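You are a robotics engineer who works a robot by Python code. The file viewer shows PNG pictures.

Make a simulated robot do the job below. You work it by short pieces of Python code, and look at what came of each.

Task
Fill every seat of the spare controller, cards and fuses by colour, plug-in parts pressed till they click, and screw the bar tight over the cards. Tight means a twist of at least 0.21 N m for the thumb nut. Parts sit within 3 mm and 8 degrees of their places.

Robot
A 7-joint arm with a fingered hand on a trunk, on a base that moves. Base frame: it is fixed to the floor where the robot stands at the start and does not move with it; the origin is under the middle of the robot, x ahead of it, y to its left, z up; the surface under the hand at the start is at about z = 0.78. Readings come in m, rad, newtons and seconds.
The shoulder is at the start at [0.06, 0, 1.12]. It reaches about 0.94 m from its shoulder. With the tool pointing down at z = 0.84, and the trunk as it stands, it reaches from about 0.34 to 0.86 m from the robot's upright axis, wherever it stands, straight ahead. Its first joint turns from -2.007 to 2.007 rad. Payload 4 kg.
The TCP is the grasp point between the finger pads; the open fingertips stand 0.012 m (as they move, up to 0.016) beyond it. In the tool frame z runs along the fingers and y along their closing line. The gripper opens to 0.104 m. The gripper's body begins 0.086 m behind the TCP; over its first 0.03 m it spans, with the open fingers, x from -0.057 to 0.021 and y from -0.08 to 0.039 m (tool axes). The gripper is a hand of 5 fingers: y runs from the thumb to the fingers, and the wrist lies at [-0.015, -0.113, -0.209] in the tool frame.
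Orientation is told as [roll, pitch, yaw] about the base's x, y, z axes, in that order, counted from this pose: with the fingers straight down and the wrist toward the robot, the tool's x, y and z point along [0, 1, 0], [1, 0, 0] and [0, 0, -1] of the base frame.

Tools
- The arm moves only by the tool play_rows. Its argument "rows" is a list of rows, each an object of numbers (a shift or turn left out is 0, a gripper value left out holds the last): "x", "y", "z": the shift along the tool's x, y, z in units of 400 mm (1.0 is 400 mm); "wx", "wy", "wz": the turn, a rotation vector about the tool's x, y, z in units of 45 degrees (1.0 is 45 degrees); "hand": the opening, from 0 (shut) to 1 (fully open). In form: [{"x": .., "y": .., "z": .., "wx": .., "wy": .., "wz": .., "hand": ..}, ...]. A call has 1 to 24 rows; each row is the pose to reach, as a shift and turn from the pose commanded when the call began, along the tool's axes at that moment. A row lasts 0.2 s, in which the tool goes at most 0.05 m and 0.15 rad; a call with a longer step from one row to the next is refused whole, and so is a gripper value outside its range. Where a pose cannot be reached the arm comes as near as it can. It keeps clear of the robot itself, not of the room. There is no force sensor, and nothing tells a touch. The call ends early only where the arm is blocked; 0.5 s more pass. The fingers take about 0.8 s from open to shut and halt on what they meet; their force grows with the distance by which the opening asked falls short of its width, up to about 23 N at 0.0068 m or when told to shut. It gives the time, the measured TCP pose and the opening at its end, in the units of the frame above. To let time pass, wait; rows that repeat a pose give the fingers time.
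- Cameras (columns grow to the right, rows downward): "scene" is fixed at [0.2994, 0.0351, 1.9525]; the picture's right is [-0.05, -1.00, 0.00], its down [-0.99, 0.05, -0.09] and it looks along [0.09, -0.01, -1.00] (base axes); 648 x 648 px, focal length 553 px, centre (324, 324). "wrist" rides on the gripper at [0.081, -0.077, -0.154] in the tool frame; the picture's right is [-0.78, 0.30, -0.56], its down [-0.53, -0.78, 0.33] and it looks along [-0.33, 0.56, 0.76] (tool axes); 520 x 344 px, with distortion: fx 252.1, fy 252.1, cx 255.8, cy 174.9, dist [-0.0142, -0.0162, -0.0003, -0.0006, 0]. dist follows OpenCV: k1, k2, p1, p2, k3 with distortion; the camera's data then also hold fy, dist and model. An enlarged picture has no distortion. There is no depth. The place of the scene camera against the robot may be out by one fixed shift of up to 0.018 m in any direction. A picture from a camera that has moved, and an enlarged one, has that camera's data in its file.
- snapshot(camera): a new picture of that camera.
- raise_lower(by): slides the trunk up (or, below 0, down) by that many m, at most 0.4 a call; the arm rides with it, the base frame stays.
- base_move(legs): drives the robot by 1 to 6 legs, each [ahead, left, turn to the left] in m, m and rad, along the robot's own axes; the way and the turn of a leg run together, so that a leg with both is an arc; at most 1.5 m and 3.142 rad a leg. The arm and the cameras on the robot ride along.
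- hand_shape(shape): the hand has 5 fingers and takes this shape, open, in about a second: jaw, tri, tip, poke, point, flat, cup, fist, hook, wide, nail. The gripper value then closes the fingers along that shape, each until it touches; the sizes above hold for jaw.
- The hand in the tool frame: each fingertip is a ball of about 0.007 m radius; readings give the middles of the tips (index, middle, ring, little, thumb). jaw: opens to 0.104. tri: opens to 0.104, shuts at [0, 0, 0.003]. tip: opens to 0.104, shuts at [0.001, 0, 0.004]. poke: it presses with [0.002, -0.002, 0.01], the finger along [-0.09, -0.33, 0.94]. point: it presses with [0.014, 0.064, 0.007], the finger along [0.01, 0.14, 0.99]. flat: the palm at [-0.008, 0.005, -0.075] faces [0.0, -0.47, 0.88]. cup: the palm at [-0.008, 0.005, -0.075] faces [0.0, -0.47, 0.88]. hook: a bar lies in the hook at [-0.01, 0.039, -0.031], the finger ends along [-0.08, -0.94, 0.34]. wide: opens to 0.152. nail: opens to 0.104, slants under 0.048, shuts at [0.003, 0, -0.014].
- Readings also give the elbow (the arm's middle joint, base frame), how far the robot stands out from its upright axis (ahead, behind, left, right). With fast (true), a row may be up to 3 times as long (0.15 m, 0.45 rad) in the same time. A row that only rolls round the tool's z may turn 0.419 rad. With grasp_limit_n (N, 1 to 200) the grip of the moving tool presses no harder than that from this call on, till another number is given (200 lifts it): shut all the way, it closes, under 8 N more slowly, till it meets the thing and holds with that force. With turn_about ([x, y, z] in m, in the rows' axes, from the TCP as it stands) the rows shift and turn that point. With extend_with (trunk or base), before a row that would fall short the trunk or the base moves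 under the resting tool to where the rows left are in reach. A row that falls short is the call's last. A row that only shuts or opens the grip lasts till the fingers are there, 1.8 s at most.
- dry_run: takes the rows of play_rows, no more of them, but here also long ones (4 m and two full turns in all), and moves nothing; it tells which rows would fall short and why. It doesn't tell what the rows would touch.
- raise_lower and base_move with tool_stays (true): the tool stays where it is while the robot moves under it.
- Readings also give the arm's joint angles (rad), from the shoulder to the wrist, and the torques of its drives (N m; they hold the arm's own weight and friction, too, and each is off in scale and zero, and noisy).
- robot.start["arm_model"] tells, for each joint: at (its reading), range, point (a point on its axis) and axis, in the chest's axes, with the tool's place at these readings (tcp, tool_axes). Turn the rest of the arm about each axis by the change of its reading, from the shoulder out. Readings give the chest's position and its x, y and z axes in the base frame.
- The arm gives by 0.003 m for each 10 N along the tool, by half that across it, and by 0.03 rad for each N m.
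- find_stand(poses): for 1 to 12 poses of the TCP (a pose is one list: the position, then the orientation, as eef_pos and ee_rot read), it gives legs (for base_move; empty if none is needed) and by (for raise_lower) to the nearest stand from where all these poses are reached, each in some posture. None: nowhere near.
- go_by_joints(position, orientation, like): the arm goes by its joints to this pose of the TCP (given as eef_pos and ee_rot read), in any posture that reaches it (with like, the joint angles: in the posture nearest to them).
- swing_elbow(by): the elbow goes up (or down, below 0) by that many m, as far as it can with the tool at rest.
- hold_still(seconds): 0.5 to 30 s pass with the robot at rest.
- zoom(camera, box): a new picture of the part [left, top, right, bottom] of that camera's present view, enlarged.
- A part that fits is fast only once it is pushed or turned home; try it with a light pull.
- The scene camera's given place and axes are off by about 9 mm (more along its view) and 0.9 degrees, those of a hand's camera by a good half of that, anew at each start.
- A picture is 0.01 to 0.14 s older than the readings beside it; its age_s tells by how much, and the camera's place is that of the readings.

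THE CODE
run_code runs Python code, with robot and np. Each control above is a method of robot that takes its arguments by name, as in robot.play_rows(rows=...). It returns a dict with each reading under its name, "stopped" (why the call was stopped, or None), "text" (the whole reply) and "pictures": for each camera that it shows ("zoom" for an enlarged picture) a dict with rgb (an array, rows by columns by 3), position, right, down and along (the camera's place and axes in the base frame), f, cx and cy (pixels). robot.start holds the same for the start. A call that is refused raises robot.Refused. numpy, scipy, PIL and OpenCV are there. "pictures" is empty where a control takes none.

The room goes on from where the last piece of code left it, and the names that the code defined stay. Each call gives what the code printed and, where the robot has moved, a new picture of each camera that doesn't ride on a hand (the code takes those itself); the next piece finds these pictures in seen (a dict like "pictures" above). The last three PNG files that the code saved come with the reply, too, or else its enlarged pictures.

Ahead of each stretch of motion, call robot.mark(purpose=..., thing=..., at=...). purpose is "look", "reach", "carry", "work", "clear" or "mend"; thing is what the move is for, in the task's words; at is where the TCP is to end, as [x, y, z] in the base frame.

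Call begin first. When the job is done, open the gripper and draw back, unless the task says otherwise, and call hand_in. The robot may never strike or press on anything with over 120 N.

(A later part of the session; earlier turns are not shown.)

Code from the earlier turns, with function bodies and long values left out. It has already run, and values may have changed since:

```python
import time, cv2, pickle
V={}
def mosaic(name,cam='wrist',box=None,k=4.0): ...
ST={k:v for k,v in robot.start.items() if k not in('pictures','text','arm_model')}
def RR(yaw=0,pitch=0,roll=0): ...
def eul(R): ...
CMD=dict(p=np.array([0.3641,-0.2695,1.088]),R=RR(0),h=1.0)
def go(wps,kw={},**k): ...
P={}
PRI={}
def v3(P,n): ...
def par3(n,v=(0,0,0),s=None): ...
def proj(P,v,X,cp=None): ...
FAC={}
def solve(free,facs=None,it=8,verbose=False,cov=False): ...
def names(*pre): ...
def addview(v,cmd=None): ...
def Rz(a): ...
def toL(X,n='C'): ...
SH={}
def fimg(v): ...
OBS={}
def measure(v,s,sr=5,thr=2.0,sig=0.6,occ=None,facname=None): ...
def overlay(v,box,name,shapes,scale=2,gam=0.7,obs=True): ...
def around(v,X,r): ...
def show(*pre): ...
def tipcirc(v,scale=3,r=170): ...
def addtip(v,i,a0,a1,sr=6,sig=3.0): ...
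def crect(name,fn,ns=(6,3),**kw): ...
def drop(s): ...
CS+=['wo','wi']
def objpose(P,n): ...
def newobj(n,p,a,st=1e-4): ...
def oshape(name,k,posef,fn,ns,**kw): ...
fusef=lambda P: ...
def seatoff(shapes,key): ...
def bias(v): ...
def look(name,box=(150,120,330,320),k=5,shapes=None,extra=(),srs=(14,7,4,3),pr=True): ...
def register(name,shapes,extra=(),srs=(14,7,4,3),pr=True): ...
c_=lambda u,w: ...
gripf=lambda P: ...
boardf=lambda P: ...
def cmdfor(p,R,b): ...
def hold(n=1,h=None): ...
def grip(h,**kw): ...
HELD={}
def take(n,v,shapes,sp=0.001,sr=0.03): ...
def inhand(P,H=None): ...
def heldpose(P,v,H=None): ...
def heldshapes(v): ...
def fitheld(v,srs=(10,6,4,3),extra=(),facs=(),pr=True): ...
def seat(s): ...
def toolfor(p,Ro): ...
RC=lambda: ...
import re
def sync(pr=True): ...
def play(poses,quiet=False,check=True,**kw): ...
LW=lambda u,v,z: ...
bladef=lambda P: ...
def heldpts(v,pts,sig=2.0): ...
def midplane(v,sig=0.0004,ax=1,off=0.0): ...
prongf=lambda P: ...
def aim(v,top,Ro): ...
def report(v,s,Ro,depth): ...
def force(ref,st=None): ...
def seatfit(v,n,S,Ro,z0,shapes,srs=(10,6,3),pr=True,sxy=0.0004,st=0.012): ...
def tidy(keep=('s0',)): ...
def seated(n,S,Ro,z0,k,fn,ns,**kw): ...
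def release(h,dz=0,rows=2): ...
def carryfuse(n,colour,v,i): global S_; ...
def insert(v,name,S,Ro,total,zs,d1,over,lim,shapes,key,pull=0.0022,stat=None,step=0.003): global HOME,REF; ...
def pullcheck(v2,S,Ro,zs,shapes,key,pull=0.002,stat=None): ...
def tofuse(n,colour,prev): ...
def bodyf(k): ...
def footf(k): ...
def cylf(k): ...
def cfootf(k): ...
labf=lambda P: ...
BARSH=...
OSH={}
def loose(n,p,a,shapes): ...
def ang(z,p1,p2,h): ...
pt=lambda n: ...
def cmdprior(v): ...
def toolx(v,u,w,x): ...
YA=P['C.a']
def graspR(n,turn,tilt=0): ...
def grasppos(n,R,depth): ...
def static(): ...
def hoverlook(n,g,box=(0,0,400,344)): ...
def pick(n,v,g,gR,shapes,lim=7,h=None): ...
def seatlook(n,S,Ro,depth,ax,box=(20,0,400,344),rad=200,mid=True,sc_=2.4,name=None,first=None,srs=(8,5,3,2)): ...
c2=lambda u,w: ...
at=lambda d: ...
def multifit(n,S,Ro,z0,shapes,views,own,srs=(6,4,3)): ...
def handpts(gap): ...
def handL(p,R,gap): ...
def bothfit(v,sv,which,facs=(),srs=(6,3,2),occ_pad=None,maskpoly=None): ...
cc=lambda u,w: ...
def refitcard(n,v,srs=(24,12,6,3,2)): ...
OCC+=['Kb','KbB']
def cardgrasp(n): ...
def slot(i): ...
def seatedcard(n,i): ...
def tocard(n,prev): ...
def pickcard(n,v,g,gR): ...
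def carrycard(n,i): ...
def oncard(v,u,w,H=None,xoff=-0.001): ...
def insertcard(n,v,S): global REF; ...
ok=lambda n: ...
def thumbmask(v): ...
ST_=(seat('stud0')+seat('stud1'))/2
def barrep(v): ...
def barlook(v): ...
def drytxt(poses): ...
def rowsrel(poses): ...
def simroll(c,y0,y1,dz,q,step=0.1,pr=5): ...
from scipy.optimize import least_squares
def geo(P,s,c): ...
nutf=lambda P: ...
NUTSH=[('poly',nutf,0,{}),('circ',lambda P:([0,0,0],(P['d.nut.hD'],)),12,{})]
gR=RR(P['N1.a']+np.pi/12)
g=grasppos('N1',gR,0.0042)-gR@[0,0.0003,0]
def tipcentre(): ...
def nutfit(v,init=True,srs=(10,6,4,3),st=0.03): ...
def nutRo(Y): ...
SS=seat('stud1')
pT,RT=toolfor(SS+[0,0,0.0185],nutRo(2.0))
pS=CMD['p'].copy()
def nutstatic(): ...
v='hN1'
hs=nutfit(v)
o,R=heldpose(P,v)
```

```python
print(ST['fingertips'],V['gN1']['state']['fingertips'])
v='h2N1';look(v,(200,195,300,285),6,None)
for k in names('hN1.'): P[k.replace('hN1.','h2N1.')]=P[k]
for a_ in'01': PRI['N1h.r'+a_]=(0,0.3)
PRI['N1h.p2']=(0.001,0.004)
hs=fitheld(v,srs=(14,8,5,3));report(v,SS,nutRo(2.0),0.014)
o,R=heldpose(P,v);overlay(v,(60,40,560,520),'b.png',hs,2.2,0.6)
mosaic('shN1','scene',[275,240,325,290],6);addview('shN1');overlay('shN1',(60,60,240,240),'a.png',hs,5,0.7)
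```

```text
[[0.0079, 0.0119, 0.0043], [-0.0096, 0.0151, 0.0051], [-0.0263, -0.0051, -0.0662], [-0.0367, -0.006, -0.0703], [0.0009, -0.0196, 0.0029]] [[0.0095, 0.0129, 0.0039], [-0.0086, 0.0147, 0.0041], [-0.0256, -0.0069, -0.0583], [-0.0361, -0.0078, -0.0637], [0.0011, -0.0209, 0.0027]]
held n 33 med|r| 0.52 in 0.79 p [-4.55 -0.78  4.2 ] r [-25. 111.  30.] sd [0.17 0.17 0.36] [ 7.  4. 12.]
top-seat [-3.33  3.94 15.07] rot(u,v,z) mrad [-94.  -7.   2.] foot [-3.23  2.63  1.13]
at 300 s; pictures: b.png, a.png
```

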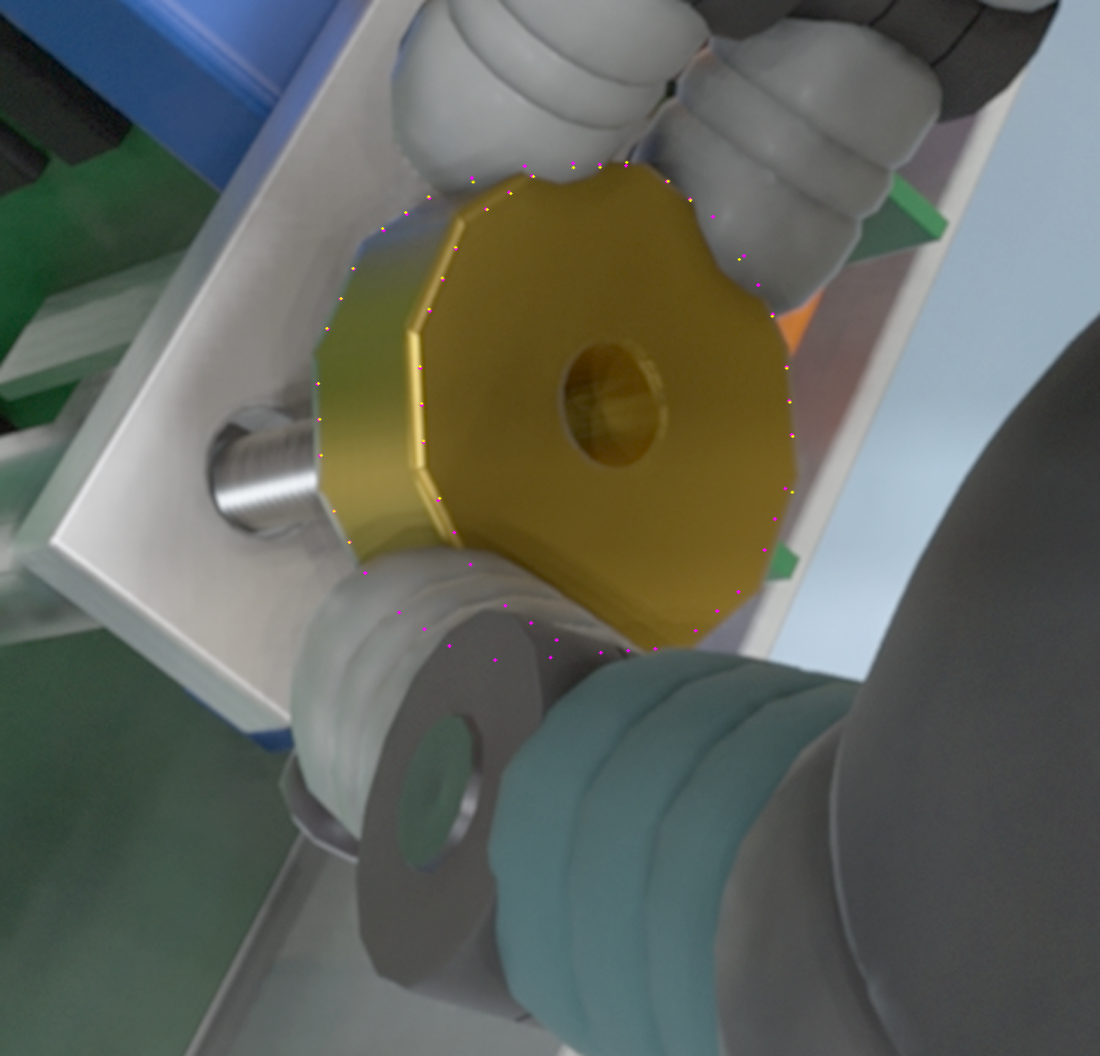

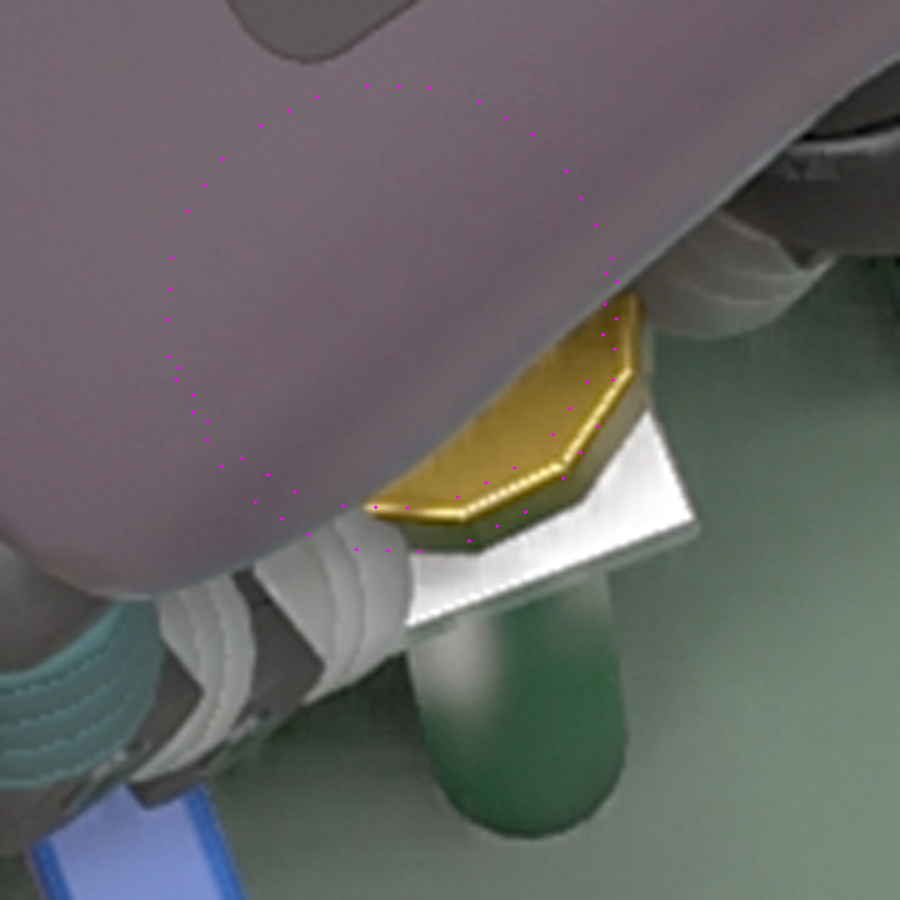

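```python
m=np.ones(V['shN1']['rgb'].shape[:2],np.uint8);cv2.fillPoly(m,[(np.array([(385,505),(630,310),(700,330),(700,600),(420,600),(420,530)])/5+60).astype(np.int32)],0);V['shN1']['mask']=m>0
for k in list(FAC):
    if re.match(r'e:(h2?N1|shN1):N1h',k): FAC.pop(k)
wp=[(461,220),(413,333),(419,468)];sp=[(632,373),(566,465),(464,514)]
o,R=heldpose(P,v);a=np.arange(12)*np.pi/6;VX=np.c_[np.cos(a),np.sin(a),0*a]*(P['d.nut.C']/2-0.00025)-[0,0,0.00015]
pw=(proj(P,v,VX@R.T+o)-[60,40])*2.2;ps_=(proj(P,'shN1',VX@R.T+o)-60)*5
iw=[int(np.argmin(np.linalg.norm(pw-x,axis=1))) for x in wp];is_=[int(np.argmin(np.linalg.norm(ps_-np.array(x)+[25,20],axis=1))) for x in sp];print(iw,is_)
H_=dict(HELD)
def fpts(P):
    o,R=heldpose(P,'h2N1',H_);X=VX@R.T+o
    return np.r_[((proj(P,'h2N1',X[iw])-(np.array(wp)/2.2+[60,40]))/0.5).ravel(),((proj(P,'shN1',X[is_])-(np.array(sp)/5+60))/0.2).ravel(),(proj(P,'h2N1',o[None])[0]-(np.array([614,402])/2.2+[60,40]))/0.5]
FAC['np']=(fpts,3)
hs=fitheld(v,srs=(8,5,3),facs=['np']);print(fpts(P).round(1));report(v,SS,nutRo(2.0),0.014)
overlay(v,(60,40,560,520),'b.png',hs,2.2,0.6);overlay('shN1',(60,60,240,240),'a.png',hs,5,0.7)
```

```text
[6, 7, 8] [8, 7, 6]
held n 31 med|r| 1.08 in 0.48 p [-2.78 -2.22  1.11] r [14. 85. 50.] sd [0.04 0.04 0.08] [5. 3. 3.]
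[-0.4 -1.6  0.3 -1.5  1.5  0.6 -0.1 -4.2  1.  -0.7 -1.5  2.1  0.2  0.2]
top-seat [-1.71  2.33 18.16] rot(u,v,z) mrad [-62. -43. -18.] foot [-1.12  1.45  4.2 ]
at 300 s; pictures: b.png, a.png
```

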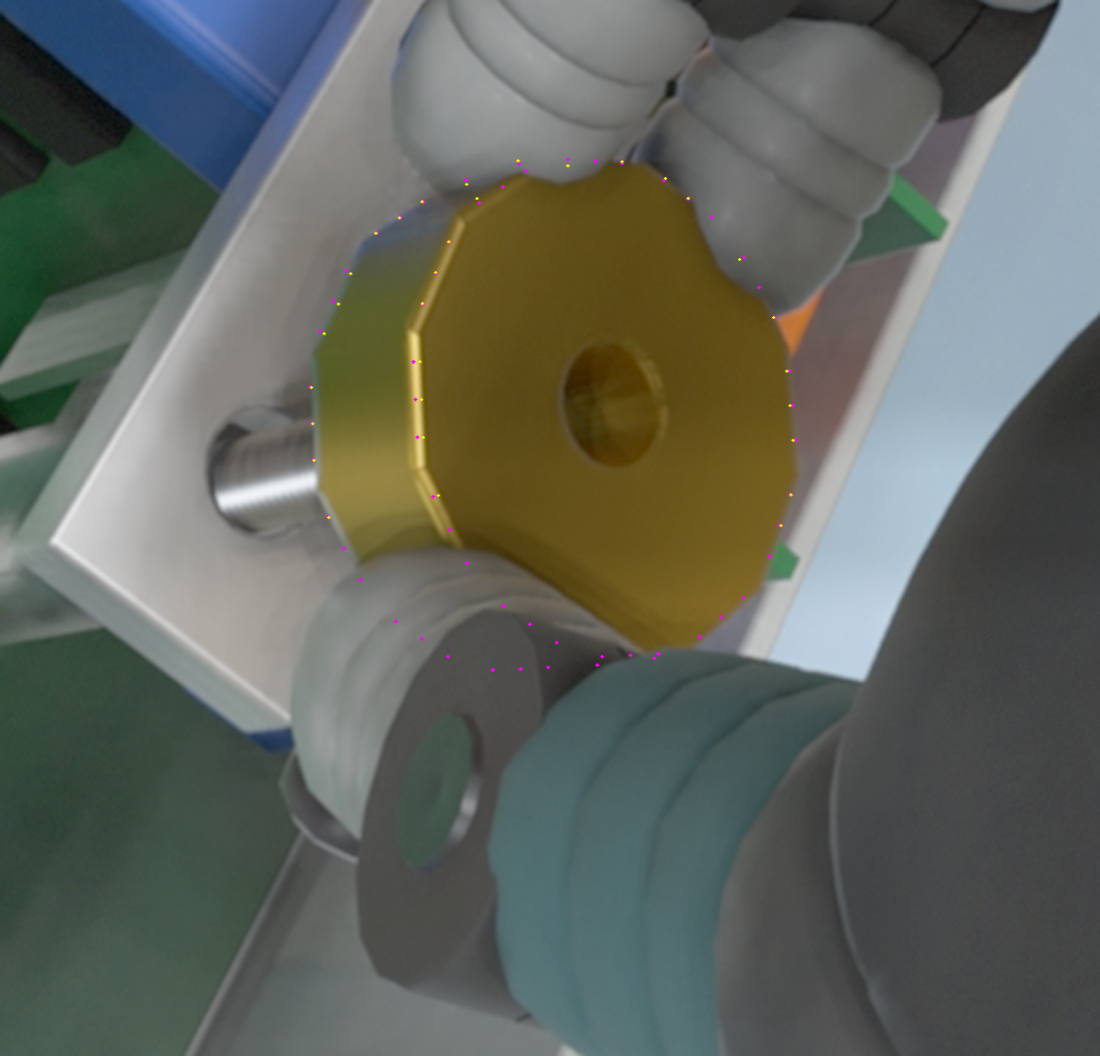

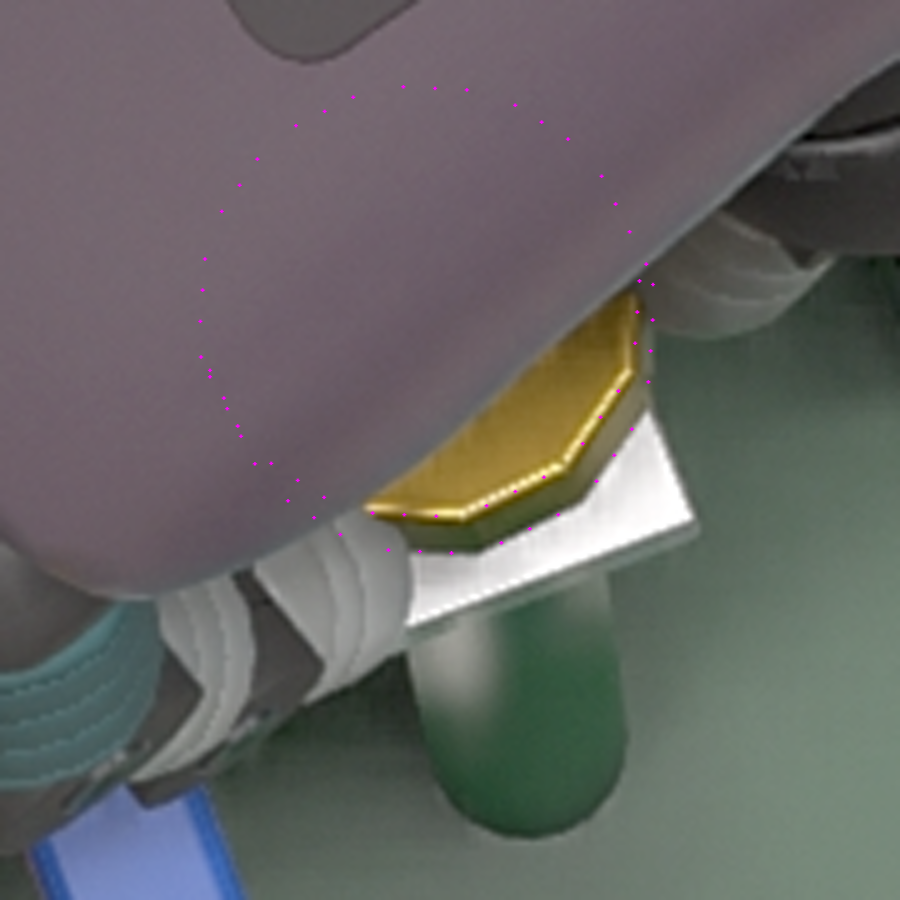

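```python
PRI['d.nut.C']=(0.0277,0.0005);PRI['d.nut.H']=(0.010,0.0002)
def fpts(P):
    VX=np.c_[np.cos(a),np.sin(a),0*a]*(P['d.nut.C']/2-0.00025)-[0,0,0.00015]
    o,R=heldpose(P,'h2N1',H_);X=VX@R.T+o
    return np.r_[((proj(P,'h2N1',X[iw])-(np.array(wp)/2.2+[60,40]))/0.7).ravel(),((proj(P,'shN1',X[is_])-(np.array(sp)/5+60))/0.4).ravel(),(proj(P,'h2N1',o[None])[0]-(np.array([614,402])/2.2+[60,40]))/0.7]
FAC['np']=(fpts,3)
hs=fitheld(v,srs=(5,3),facs=['np'],extra=['d.nut.C','d.nut.H']);print(fpts(P).round(1),P['d.nut.C'],P['d.nut.H']);report(v,SS,nutRo(2.0),0.014)
hs=bothfit(v,'shN1',[0],facs=['np'],srs=(3,2));report(v,SS,nutRo(2.0),0.014)
overlay(v,(60,40,560,520),'b.png',hs,2.2,0.6);overlay('shN1',(60,60,240,240),'a.png',hs,5,0.7);FAC.pop('np')
```

```text
held n 31 med|r| 0.72 in 0.55 p [-2.7  -2.24  1.17] r [-6. 84. 50.] sd [0.09 0.07 0.15] [7. 5. 4.]
[-0.4 -0.5 -0.6 -0.7 -0.7  0.3 -0.1 -1.4  0.6 -0.2 -0.4  0.7 -1.1  0.1] 0.027711237135623918 0.009846996254762631
top-seat [-1.67  2.25 18.1 ] rot(u,v,z) mrad [-64. -23. -19.] foot [-1.36  1.35  4.13]
both n 19 med 0.21/0.65 in 1.00/0.55 p [-2.62 -2.29  1.02] r [ 0. 84. 51.] sd [0.04 0.05 0.09] [5. 3. 4.]
top-seat [-1.61  2.17 18.25] rot(u,v,z) mrad [-64. -29. -19.] foot [-1.22  1.28  4.28]
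at 300 s; pictures: b.png, a.png
```

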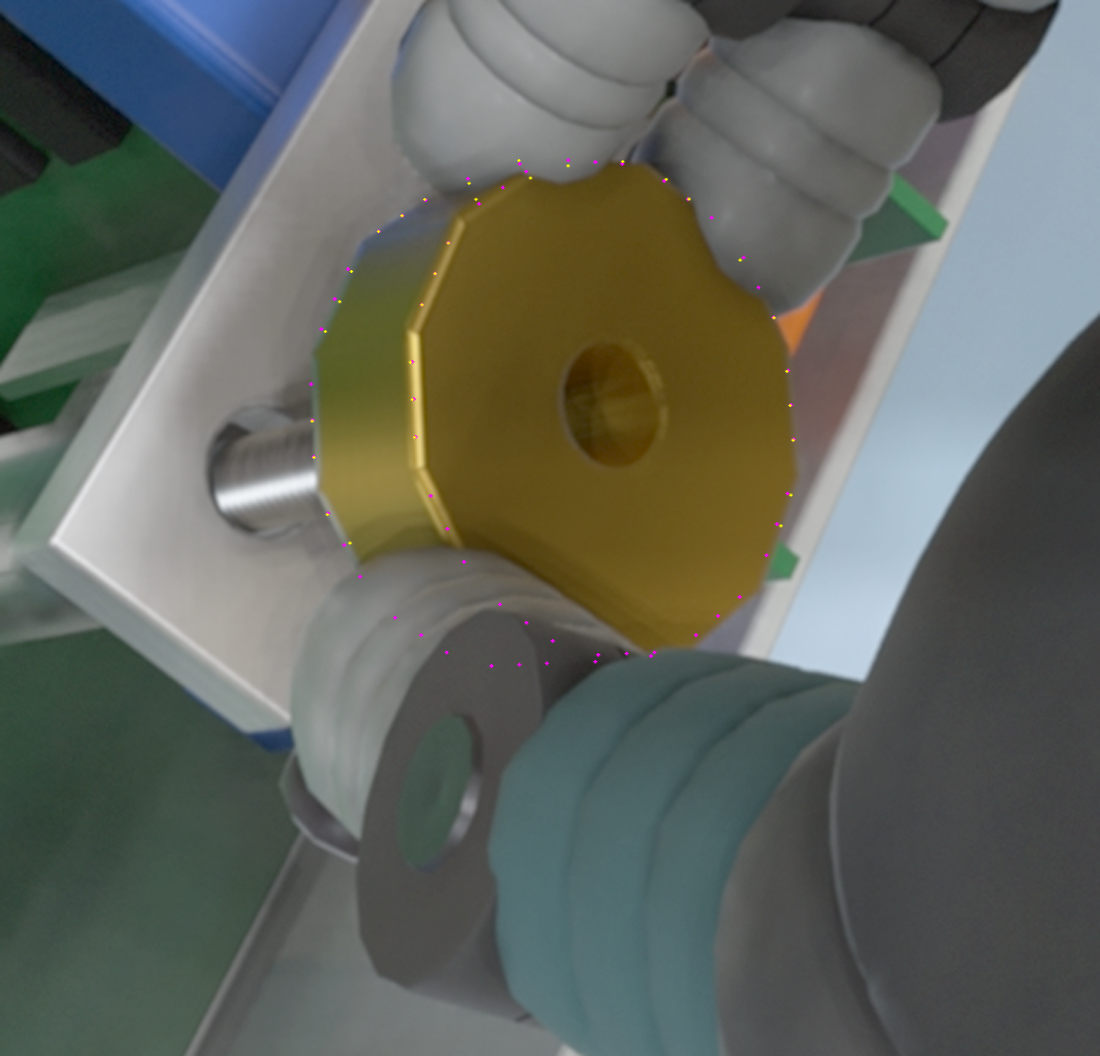

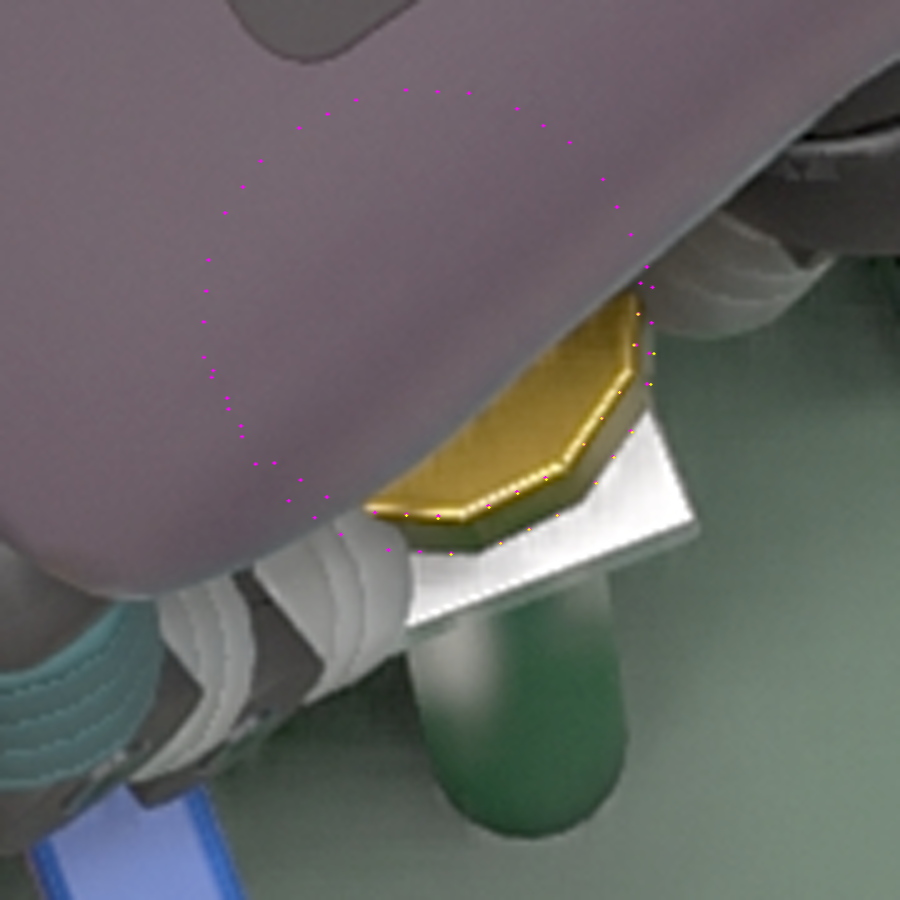

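```python
def goldmask(img,d):
    h=cv2.cvtColor(img,cv2.COLOR_RGB2HSV);g_=((h[...,0]>15)&(h[...,0]<38)&(h[...,1]>90)&(h[...,2]>25)).astype(np.uint8)
    g_=cv2.morphologyEx(g_,cv2.MORPH_OPEN,np.ones((3,3),np.uint8));return cv2.dilate(g_,cv2.getStructuringElement(cv2.MORPH_ELLIPSE,(2*d+1,2*d+1)))==0
def nutlook(v,SS,show=True,sp=0.0007,sr_=0.03):
    k=HELD['k'];look(v,(0,0,420,344),4,nutstatic())
    for a_ in'012': PRI[k+'.p'+a_]=(P[k+'.p'+a_],sp);PRI[k+'.r'+a_]=(P[k+'.r'+a_],sr_ if a_!='2' else 0.1)
    for x in list(FAC):
        if re.match(r'e:\w+:'+k,x): FAC.pop(x)
    hs=fitheld(v,srs=(8,5,3),pr=False);o,R=heldpose(P,v)
    c=proj(P,'s0',o[None])[0];q=V['s0'];c=(c-[q['cx'],q['cy']])*553.38/q['f']+324
    sv='s'+v;mosaic(sv,'scene',[int(c[0])-20,int(c[1])-20,int(c[0])+20,int(c[1])+20],6);addview(sv);V[sv]['mask']=goldmask(V[sv]['rgb'],3)
    if (~V[sv]['mask']).sum()>400:
        try: hs=bothfit(v,sv,[0],srs=(4,3,2))
        except Exception as e: print('no scene',e)
    else: hs=fitheld(v,srs=(2,))
    o,R=heldpose(P,v);ax=R[:,2];print('top-stud',((toL(o)-toL(SS))*1000).round(2),'foot',((toL(o-0.014*ax)-toL(SS))*1000).round(2),'axis mrad',(RC().T@ax*1000)[:2].round(0),'nut yaw %.3f'%np.arctan2(R[1,0],R[0,0]),ST['fingertips'][0],ST['fingertips'][1],ST['fingertips'][4])
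    if show: overlay(v,around(v,o-[0,0,0.005],170),'b.png',hs+['stud0','stud1'],2.8,0.6);overlay(sv,(20,20,220,220),'a.png',hs,4,0.7)
    tidy();return o,R
pA,RA=aim('h2N1',SS+[0,0,0.0152],nutRo(2.0));print(pA,eul(RA),(pA-CMD['p'])*1000)
go([(pA+[0,0,0.001],RA,0),(pA,RA,0)],w=0.04)
o,R=nutlook('h3N1',SS)
```

```text
[0.5056 0.0652 0.9339] [-0.0912  0.0046  2.0537] [-1.6198 -2.3145 -3.1844]
t 301.5 pos [0.5066, 0.0649, 0.9338] rot [-0.093, 0.002, 2.053] err mm [ 1.  -0.3 -0.1] mrad [ 3. -0. -1.] gap 0.017 stopped None tq [0.31, -18.38, 4.97, -2.26, 0.52, 0.31, 0.03]
h3N1 n 276 med|r| 0.43 in 0.86 true-cmd mm [ 0.47  0.79 -0.21] mrad [-0.5  3.5 -1.1] sd [0.14 0.17 0.09]
held n 31 med|r| 0.35 in 0.90 p [-2.6  -1.84  0.74] r [ 8. 79. 78.] sd [0.18 0.19 0.37] [ 8.  5. 17.]
top-stud [-0.14 -0.93 14.78] foot [-0.05 -0.8   0.79] axis mrad [ -7. -10.] nut yaw 0.142 [0.0092, 0.0131, 0.0038] [-0.0096, 0.0151, 0.0051] [0.0009, -0.0196, 0.0029]
at 302 s; pictures: scene, b.png, a.png
```

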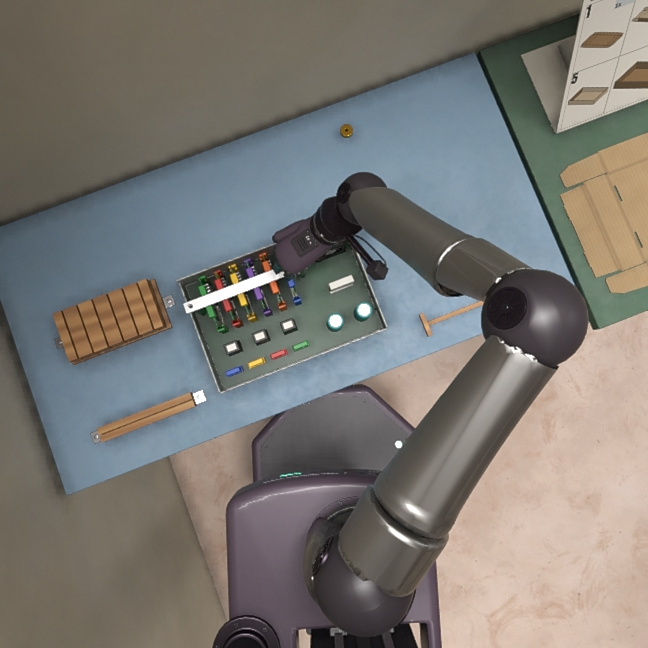

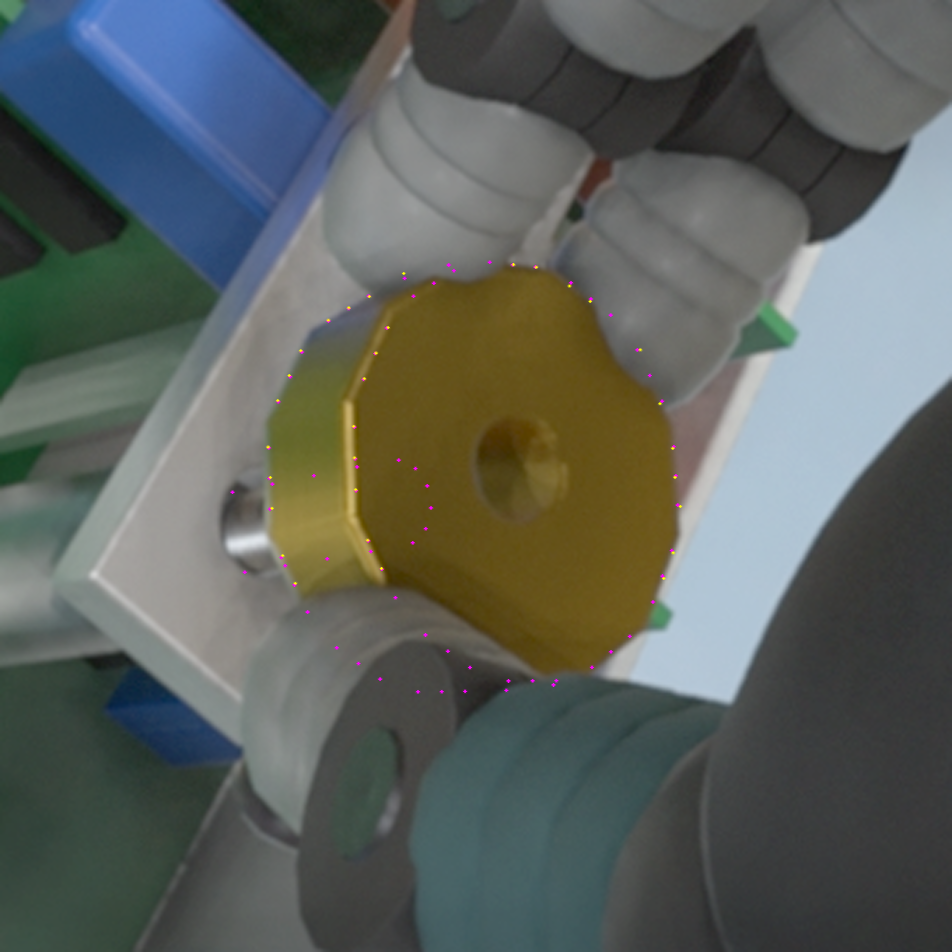

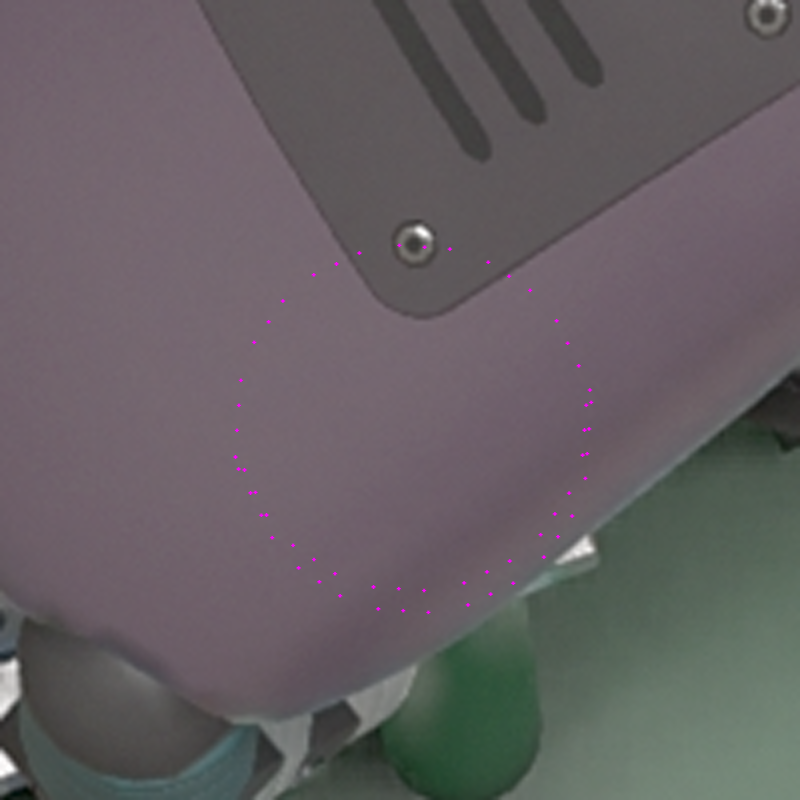

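```python
REF=V['h3N1']['state'];pB=CMD['p']+RC()@[0.0001,0.0007,0];RB=CMD['R'].copy()
robot.mark(purpose='work',thing='thumb nut',at=(pB-[0,0,0.006]).tolist())
play([(pB-[0,0,d],RB,0) for d in(0.0003,0.002,0.004,0.006)]);print(force(REF).round(2))
o,R=nutlook('pN1',SS)
```

```text
t 302.7 pos [0.507, 0.0646, 0.9286] rot [-0.093, 0.002, 2.053] err mm [ 0.7 -0.7  0.7] mrad [ 3. -0. -1.] gap 0.0169 stopped None tq [0.49, -18.31, 4.64, -2.68, 0.39, 0.43, 0.08]
[ 0.25  0.86 -0.23  0.02 -0.04 -0.  ]
pN1 n 276 med|r| 0.42 in 0.84 true-cmd mm [0.04 0.38 0.41] mrad [ 0.8  1.5 -0.6] sd [0.15 0.18 0.1 ]
held n 31 med|r| 0.40 in 0.90 p [-3.28 -1.49  1.2 ] r [ 9. 79. 49.] sd [0.19 0.19 0.39] [ 8.  5. 17.]
top-stud [-0.25 -0.12  9.01] foot [-0.13  0.06 -4.99] axis mrad [ -9. -13.] nut yaw 0.171 [0.0092, 0.0131, 0.0038] [-0.0096, 0.0151, 0.0051] [-0.0005, -0.0203, 0.0034]
at 303 s; pictures: scene, b.png, a.png
```

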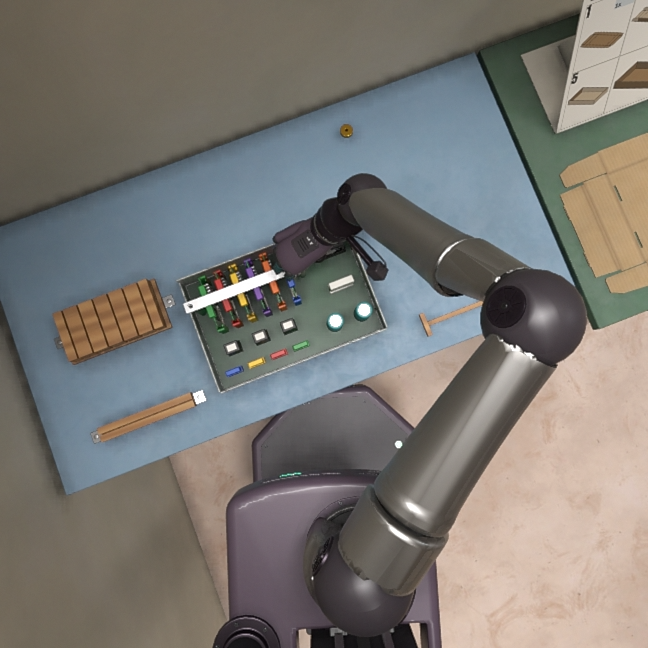

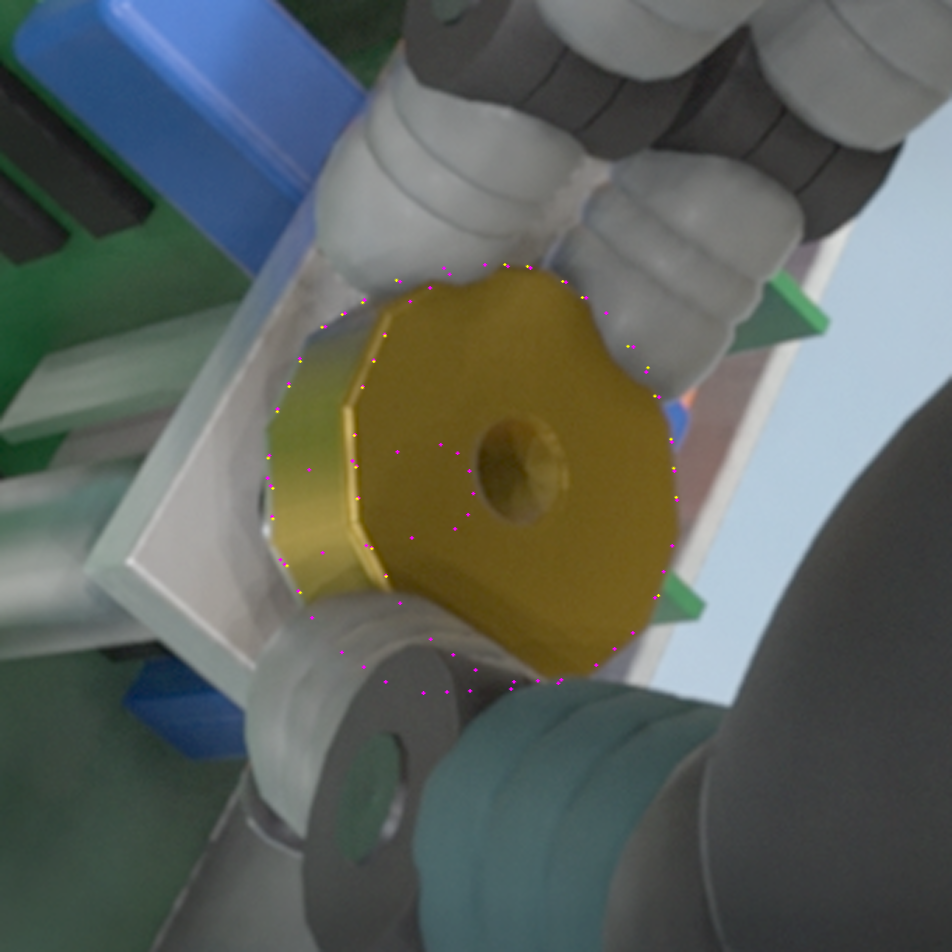

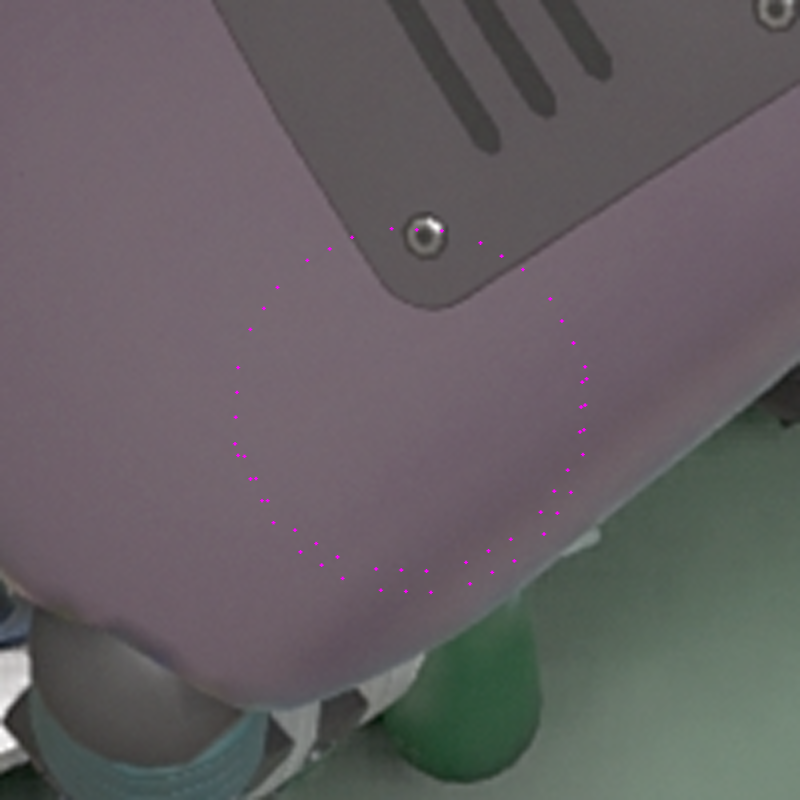

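```python
for i in range(3):
    pB=CMD['p'].copy();play([(pB-[0,0,d],RB,0) for d in(0.002,0.004)]);F=force(REF);print(F.round(2))
    if F[2]>3: break
o,R=nutlook('p2N1',SS)
```

```text
t 303.7 pos [0.5074, 0.0661, 0.9236] rot [-0.093, 0.002, 2.053] err mm [ 1.1  0.8 -0.3] mrad [ 3. -0. -1.] gap 0.0169 stopped None tq [-0.05, -18.48, 4.44, -2.91, 0.5, 0.32, 0.12]
[-0.16  0.37  0.16  0.04 -0.08  0.04]
t 304.3 pos [0.5068, 0.0644, 0.9194] rot [-0.093, 0.002, 2.053] err mm [ 0.5 -0.9 -0.5] mrad [ 3. -0. -1.] gap 0.0169 stopped None tq [0.18, -18.99, 4.22, -2.42, 0.41, 0.47, 0.13]
[ 0.51  1.06 -0.51  0.06 -0.04  0.03]
t 305.0 pos [0.508, 0.066, 0.9192] rot [-0.095, 0.002, 2.051] err mm [1.7 0.7 3.3] mrad [ 4. -2. -3.] gap 0.0169 stopped None tq [0.43, -16.23, 2.42, -2.49, -0.21, 0.06, 0.01]
[ 0.12  1.27  6.67  0.02 -0.04 -0.03]
p2N1 n 271 med|r| 0.45 in 0.89 true-cmd mm [0.32 1.17 3.28] mrad [-0.3  2.6 -0.2] sd [0.15 0.19 0.11]
held n 36 med|r| 0.38 in 0.78 p [-4.13 -0.98  0.83] r [51. 72. 90.] sd [0.17 0.18 0.35] [ 9.  5. 17.]
top-stud [-1.55  1.11  0.32] foot [ -0.88   1.42 -13.66] axis mrad [-48. -22.] nut yaw 0.129 [0.0088, 0.0118, 0.0037] [-0.0096, 0.0151, 0.0051] [-0.0005, -0.0203, 0.0034]
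at 305 s; pictures: scene, b.png, a.png
```

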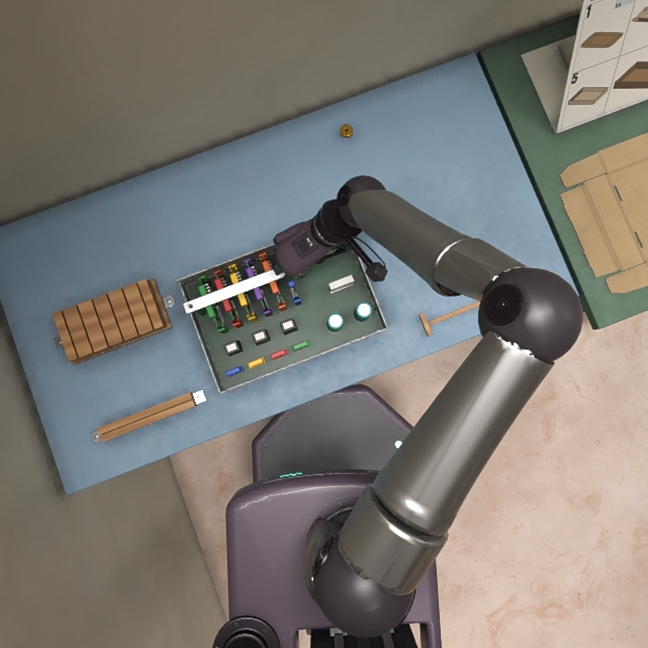

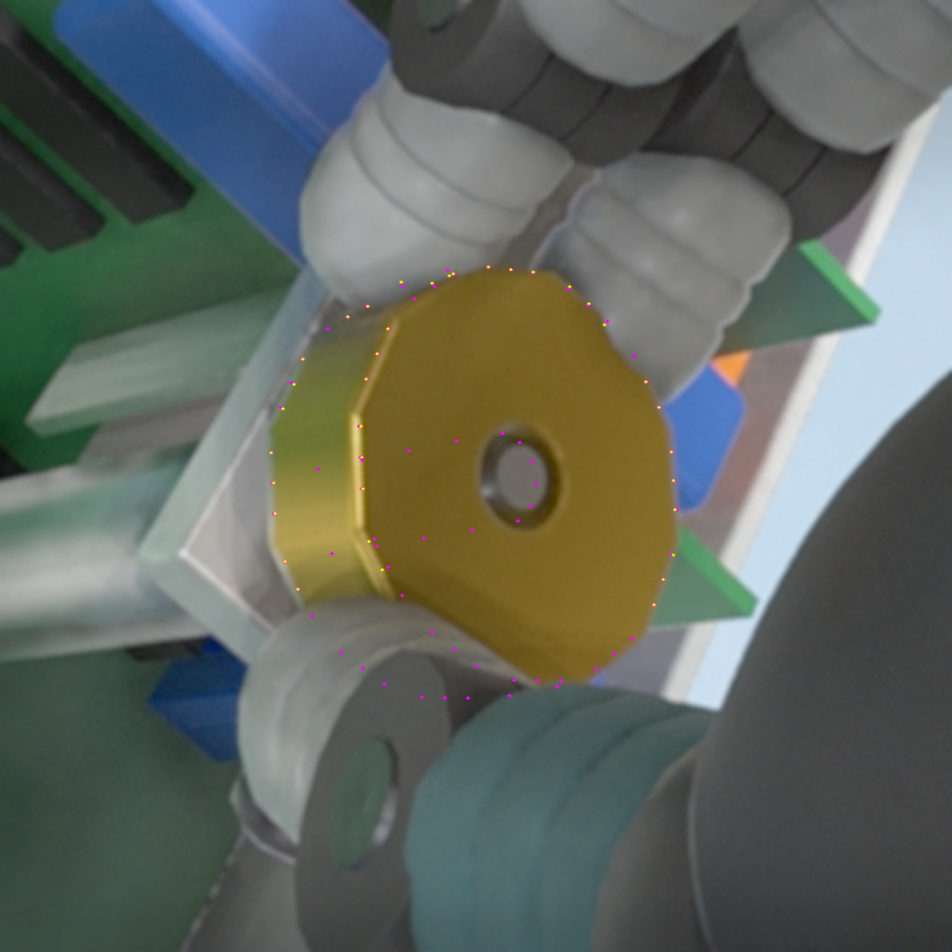

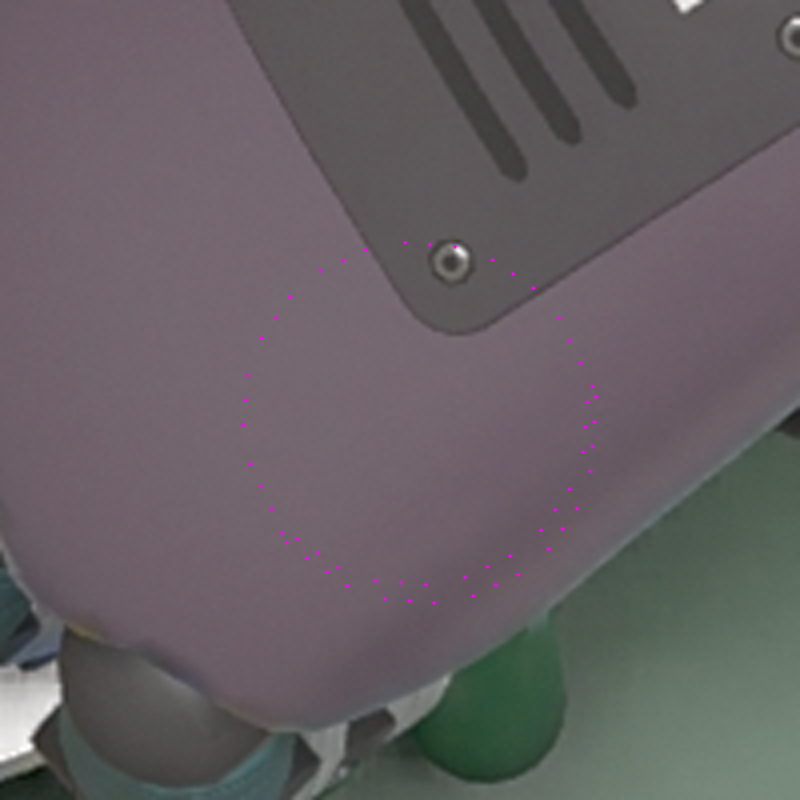

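```python
def turnposes(c,angs,dzs,h=0,p=None,R=None):
    p=CMD['p'].copy() if p is None else p;R=CMD['R'].copy() if R is None else R;c=np.r_[c[:2],p[2]]
    return [(c+Rz(t)@(p-c)+[0,0,dz],Rz(t)@R,h) for t,dz in zip(angs,dzs)]
def ramp(total,step,n0=2):
    "row angles from 0 to total, easing in and out"
    n=int(np.ceil(abs(total)/step+n0*0.75));w=np.ones(n)
    for i in range(min(n0,n//2)): w[i]=w[-1-i]=(i+1)/(n0+1)+0.12
    w*=abs(total)/w.sum()
    while w.max()>step: 
        w=np.insert(w,len(w)//2,w.max());w*=abs(total)/w.sum()
    return np.sign(total)*np.cumsum(w)
def axisfit(v,SS,name='NZ',z0=None):
    "nut upright on the stud's axis: fit height and turn"
    o,R=heldpose(P,v) if HELD else (SS+[0,0,z0],None)
    best=None
    mk=V[v]['mask'];V[v]['mask']=goldmask(V[v]['rgb'],5)
    for a0 in np.arange(0,np.pi/6,np.pi/24):
        newobj(name,np.r_[SS[:2],SS[2]+(z0 if z0 is not None else o[2]-SS[2])],a0,0.015);PRI[name+'.p0']=(SS[0],0.0003);PRI[name+'.p1']=(SS[1],0.0003)
        oshape(name,'poly',lambda P:objpose(P,name),nutf,0)
        for sr in(9,5,3):
            n=measure(v,name,sr,occ=[]);k='e:%s:%s'%(v,name);solve(names(name+'.'),[k],it=4)
        r=FAC[k][0](P)*OBS[k][3];sc=np.sum(np.exp(-r**2/2/0.7**2));FAC.pop(k)
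        if best is None or sc>best[0]: best=(sc,n,{x:P[x] for x in names(name+'.')})
    P.update(best[2]);V[v]['mask']=mk
    print('axisfit sc %.1f n %d'%best[:2],'top-stud',((toL(v3(P,name+'.p'))-toL(SS))*1000).round(2),'turn %.3f'%(P[name+'.a']%(np.pi/6)),'tilt',round(P[name+'.rx'],3),round(P[name+'.ry'],3));return P[name+'.p2']
axisfit('p2N1',SS,z0=0.001)
YAW=2.053
cc=SS-[0.0004,0.0007,0];an=ramp(-3.1,0.145);print(len(an))
play(turnposes(cc,an,np.linspace(0.0006,0.0006,len(an))));YAW-=3.1
look('t1N1',(0,0,420,344),4,nutstatic());axisfit('t1N1',SS,z0=0.0005);print(ST['fingertips'],ST['joint angles'])
overlay('t1N1',around('t1N1',SS,170),'b.png',['NZ'],2.8,0.6)
```

```text
axisfit sc 23.3 n 44 top-stud [-0.19  0.05  2.12] turn 0.110 tilt -0.026 -0.021
23
t 310.0 pos [0.5146, 0.0643, 0.918] rot [-0.094, 0.007, -1.042] err mm [ 1.3 -0.6  1.5] mrad [1. 4. 4.] gap 0.0164 stopped None tq [-0.47, -15.36, 4.42, -0.47, 0.17, -0.55, 0.07]
t1N1 n 120 med|r| 0.49 in 0.76 true-cmd mm [0.82 0.8  1.92] mrad [-4.8  2.2  4.7] sd [0.16 0.17 0.1 ]
axisfit sc 26.6 n 45 top-stud [-0.19  0.38  0.32] turn 0.290 tilt -0.006 0.015
[[0.0088, 0.0118, 0.0037], [-0.0083, 0.0151, 0.0055], [-0.0263, -0.0051, -0.0662], [-0.0367, -0.006, -0.0703], [-0.0005, -0.0203, 0.0034]] [0.326, 1.389, 0.951, 1.738, 1.295, -1.48, -0.667]
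at 310 s; pictures: scene, b.png
```

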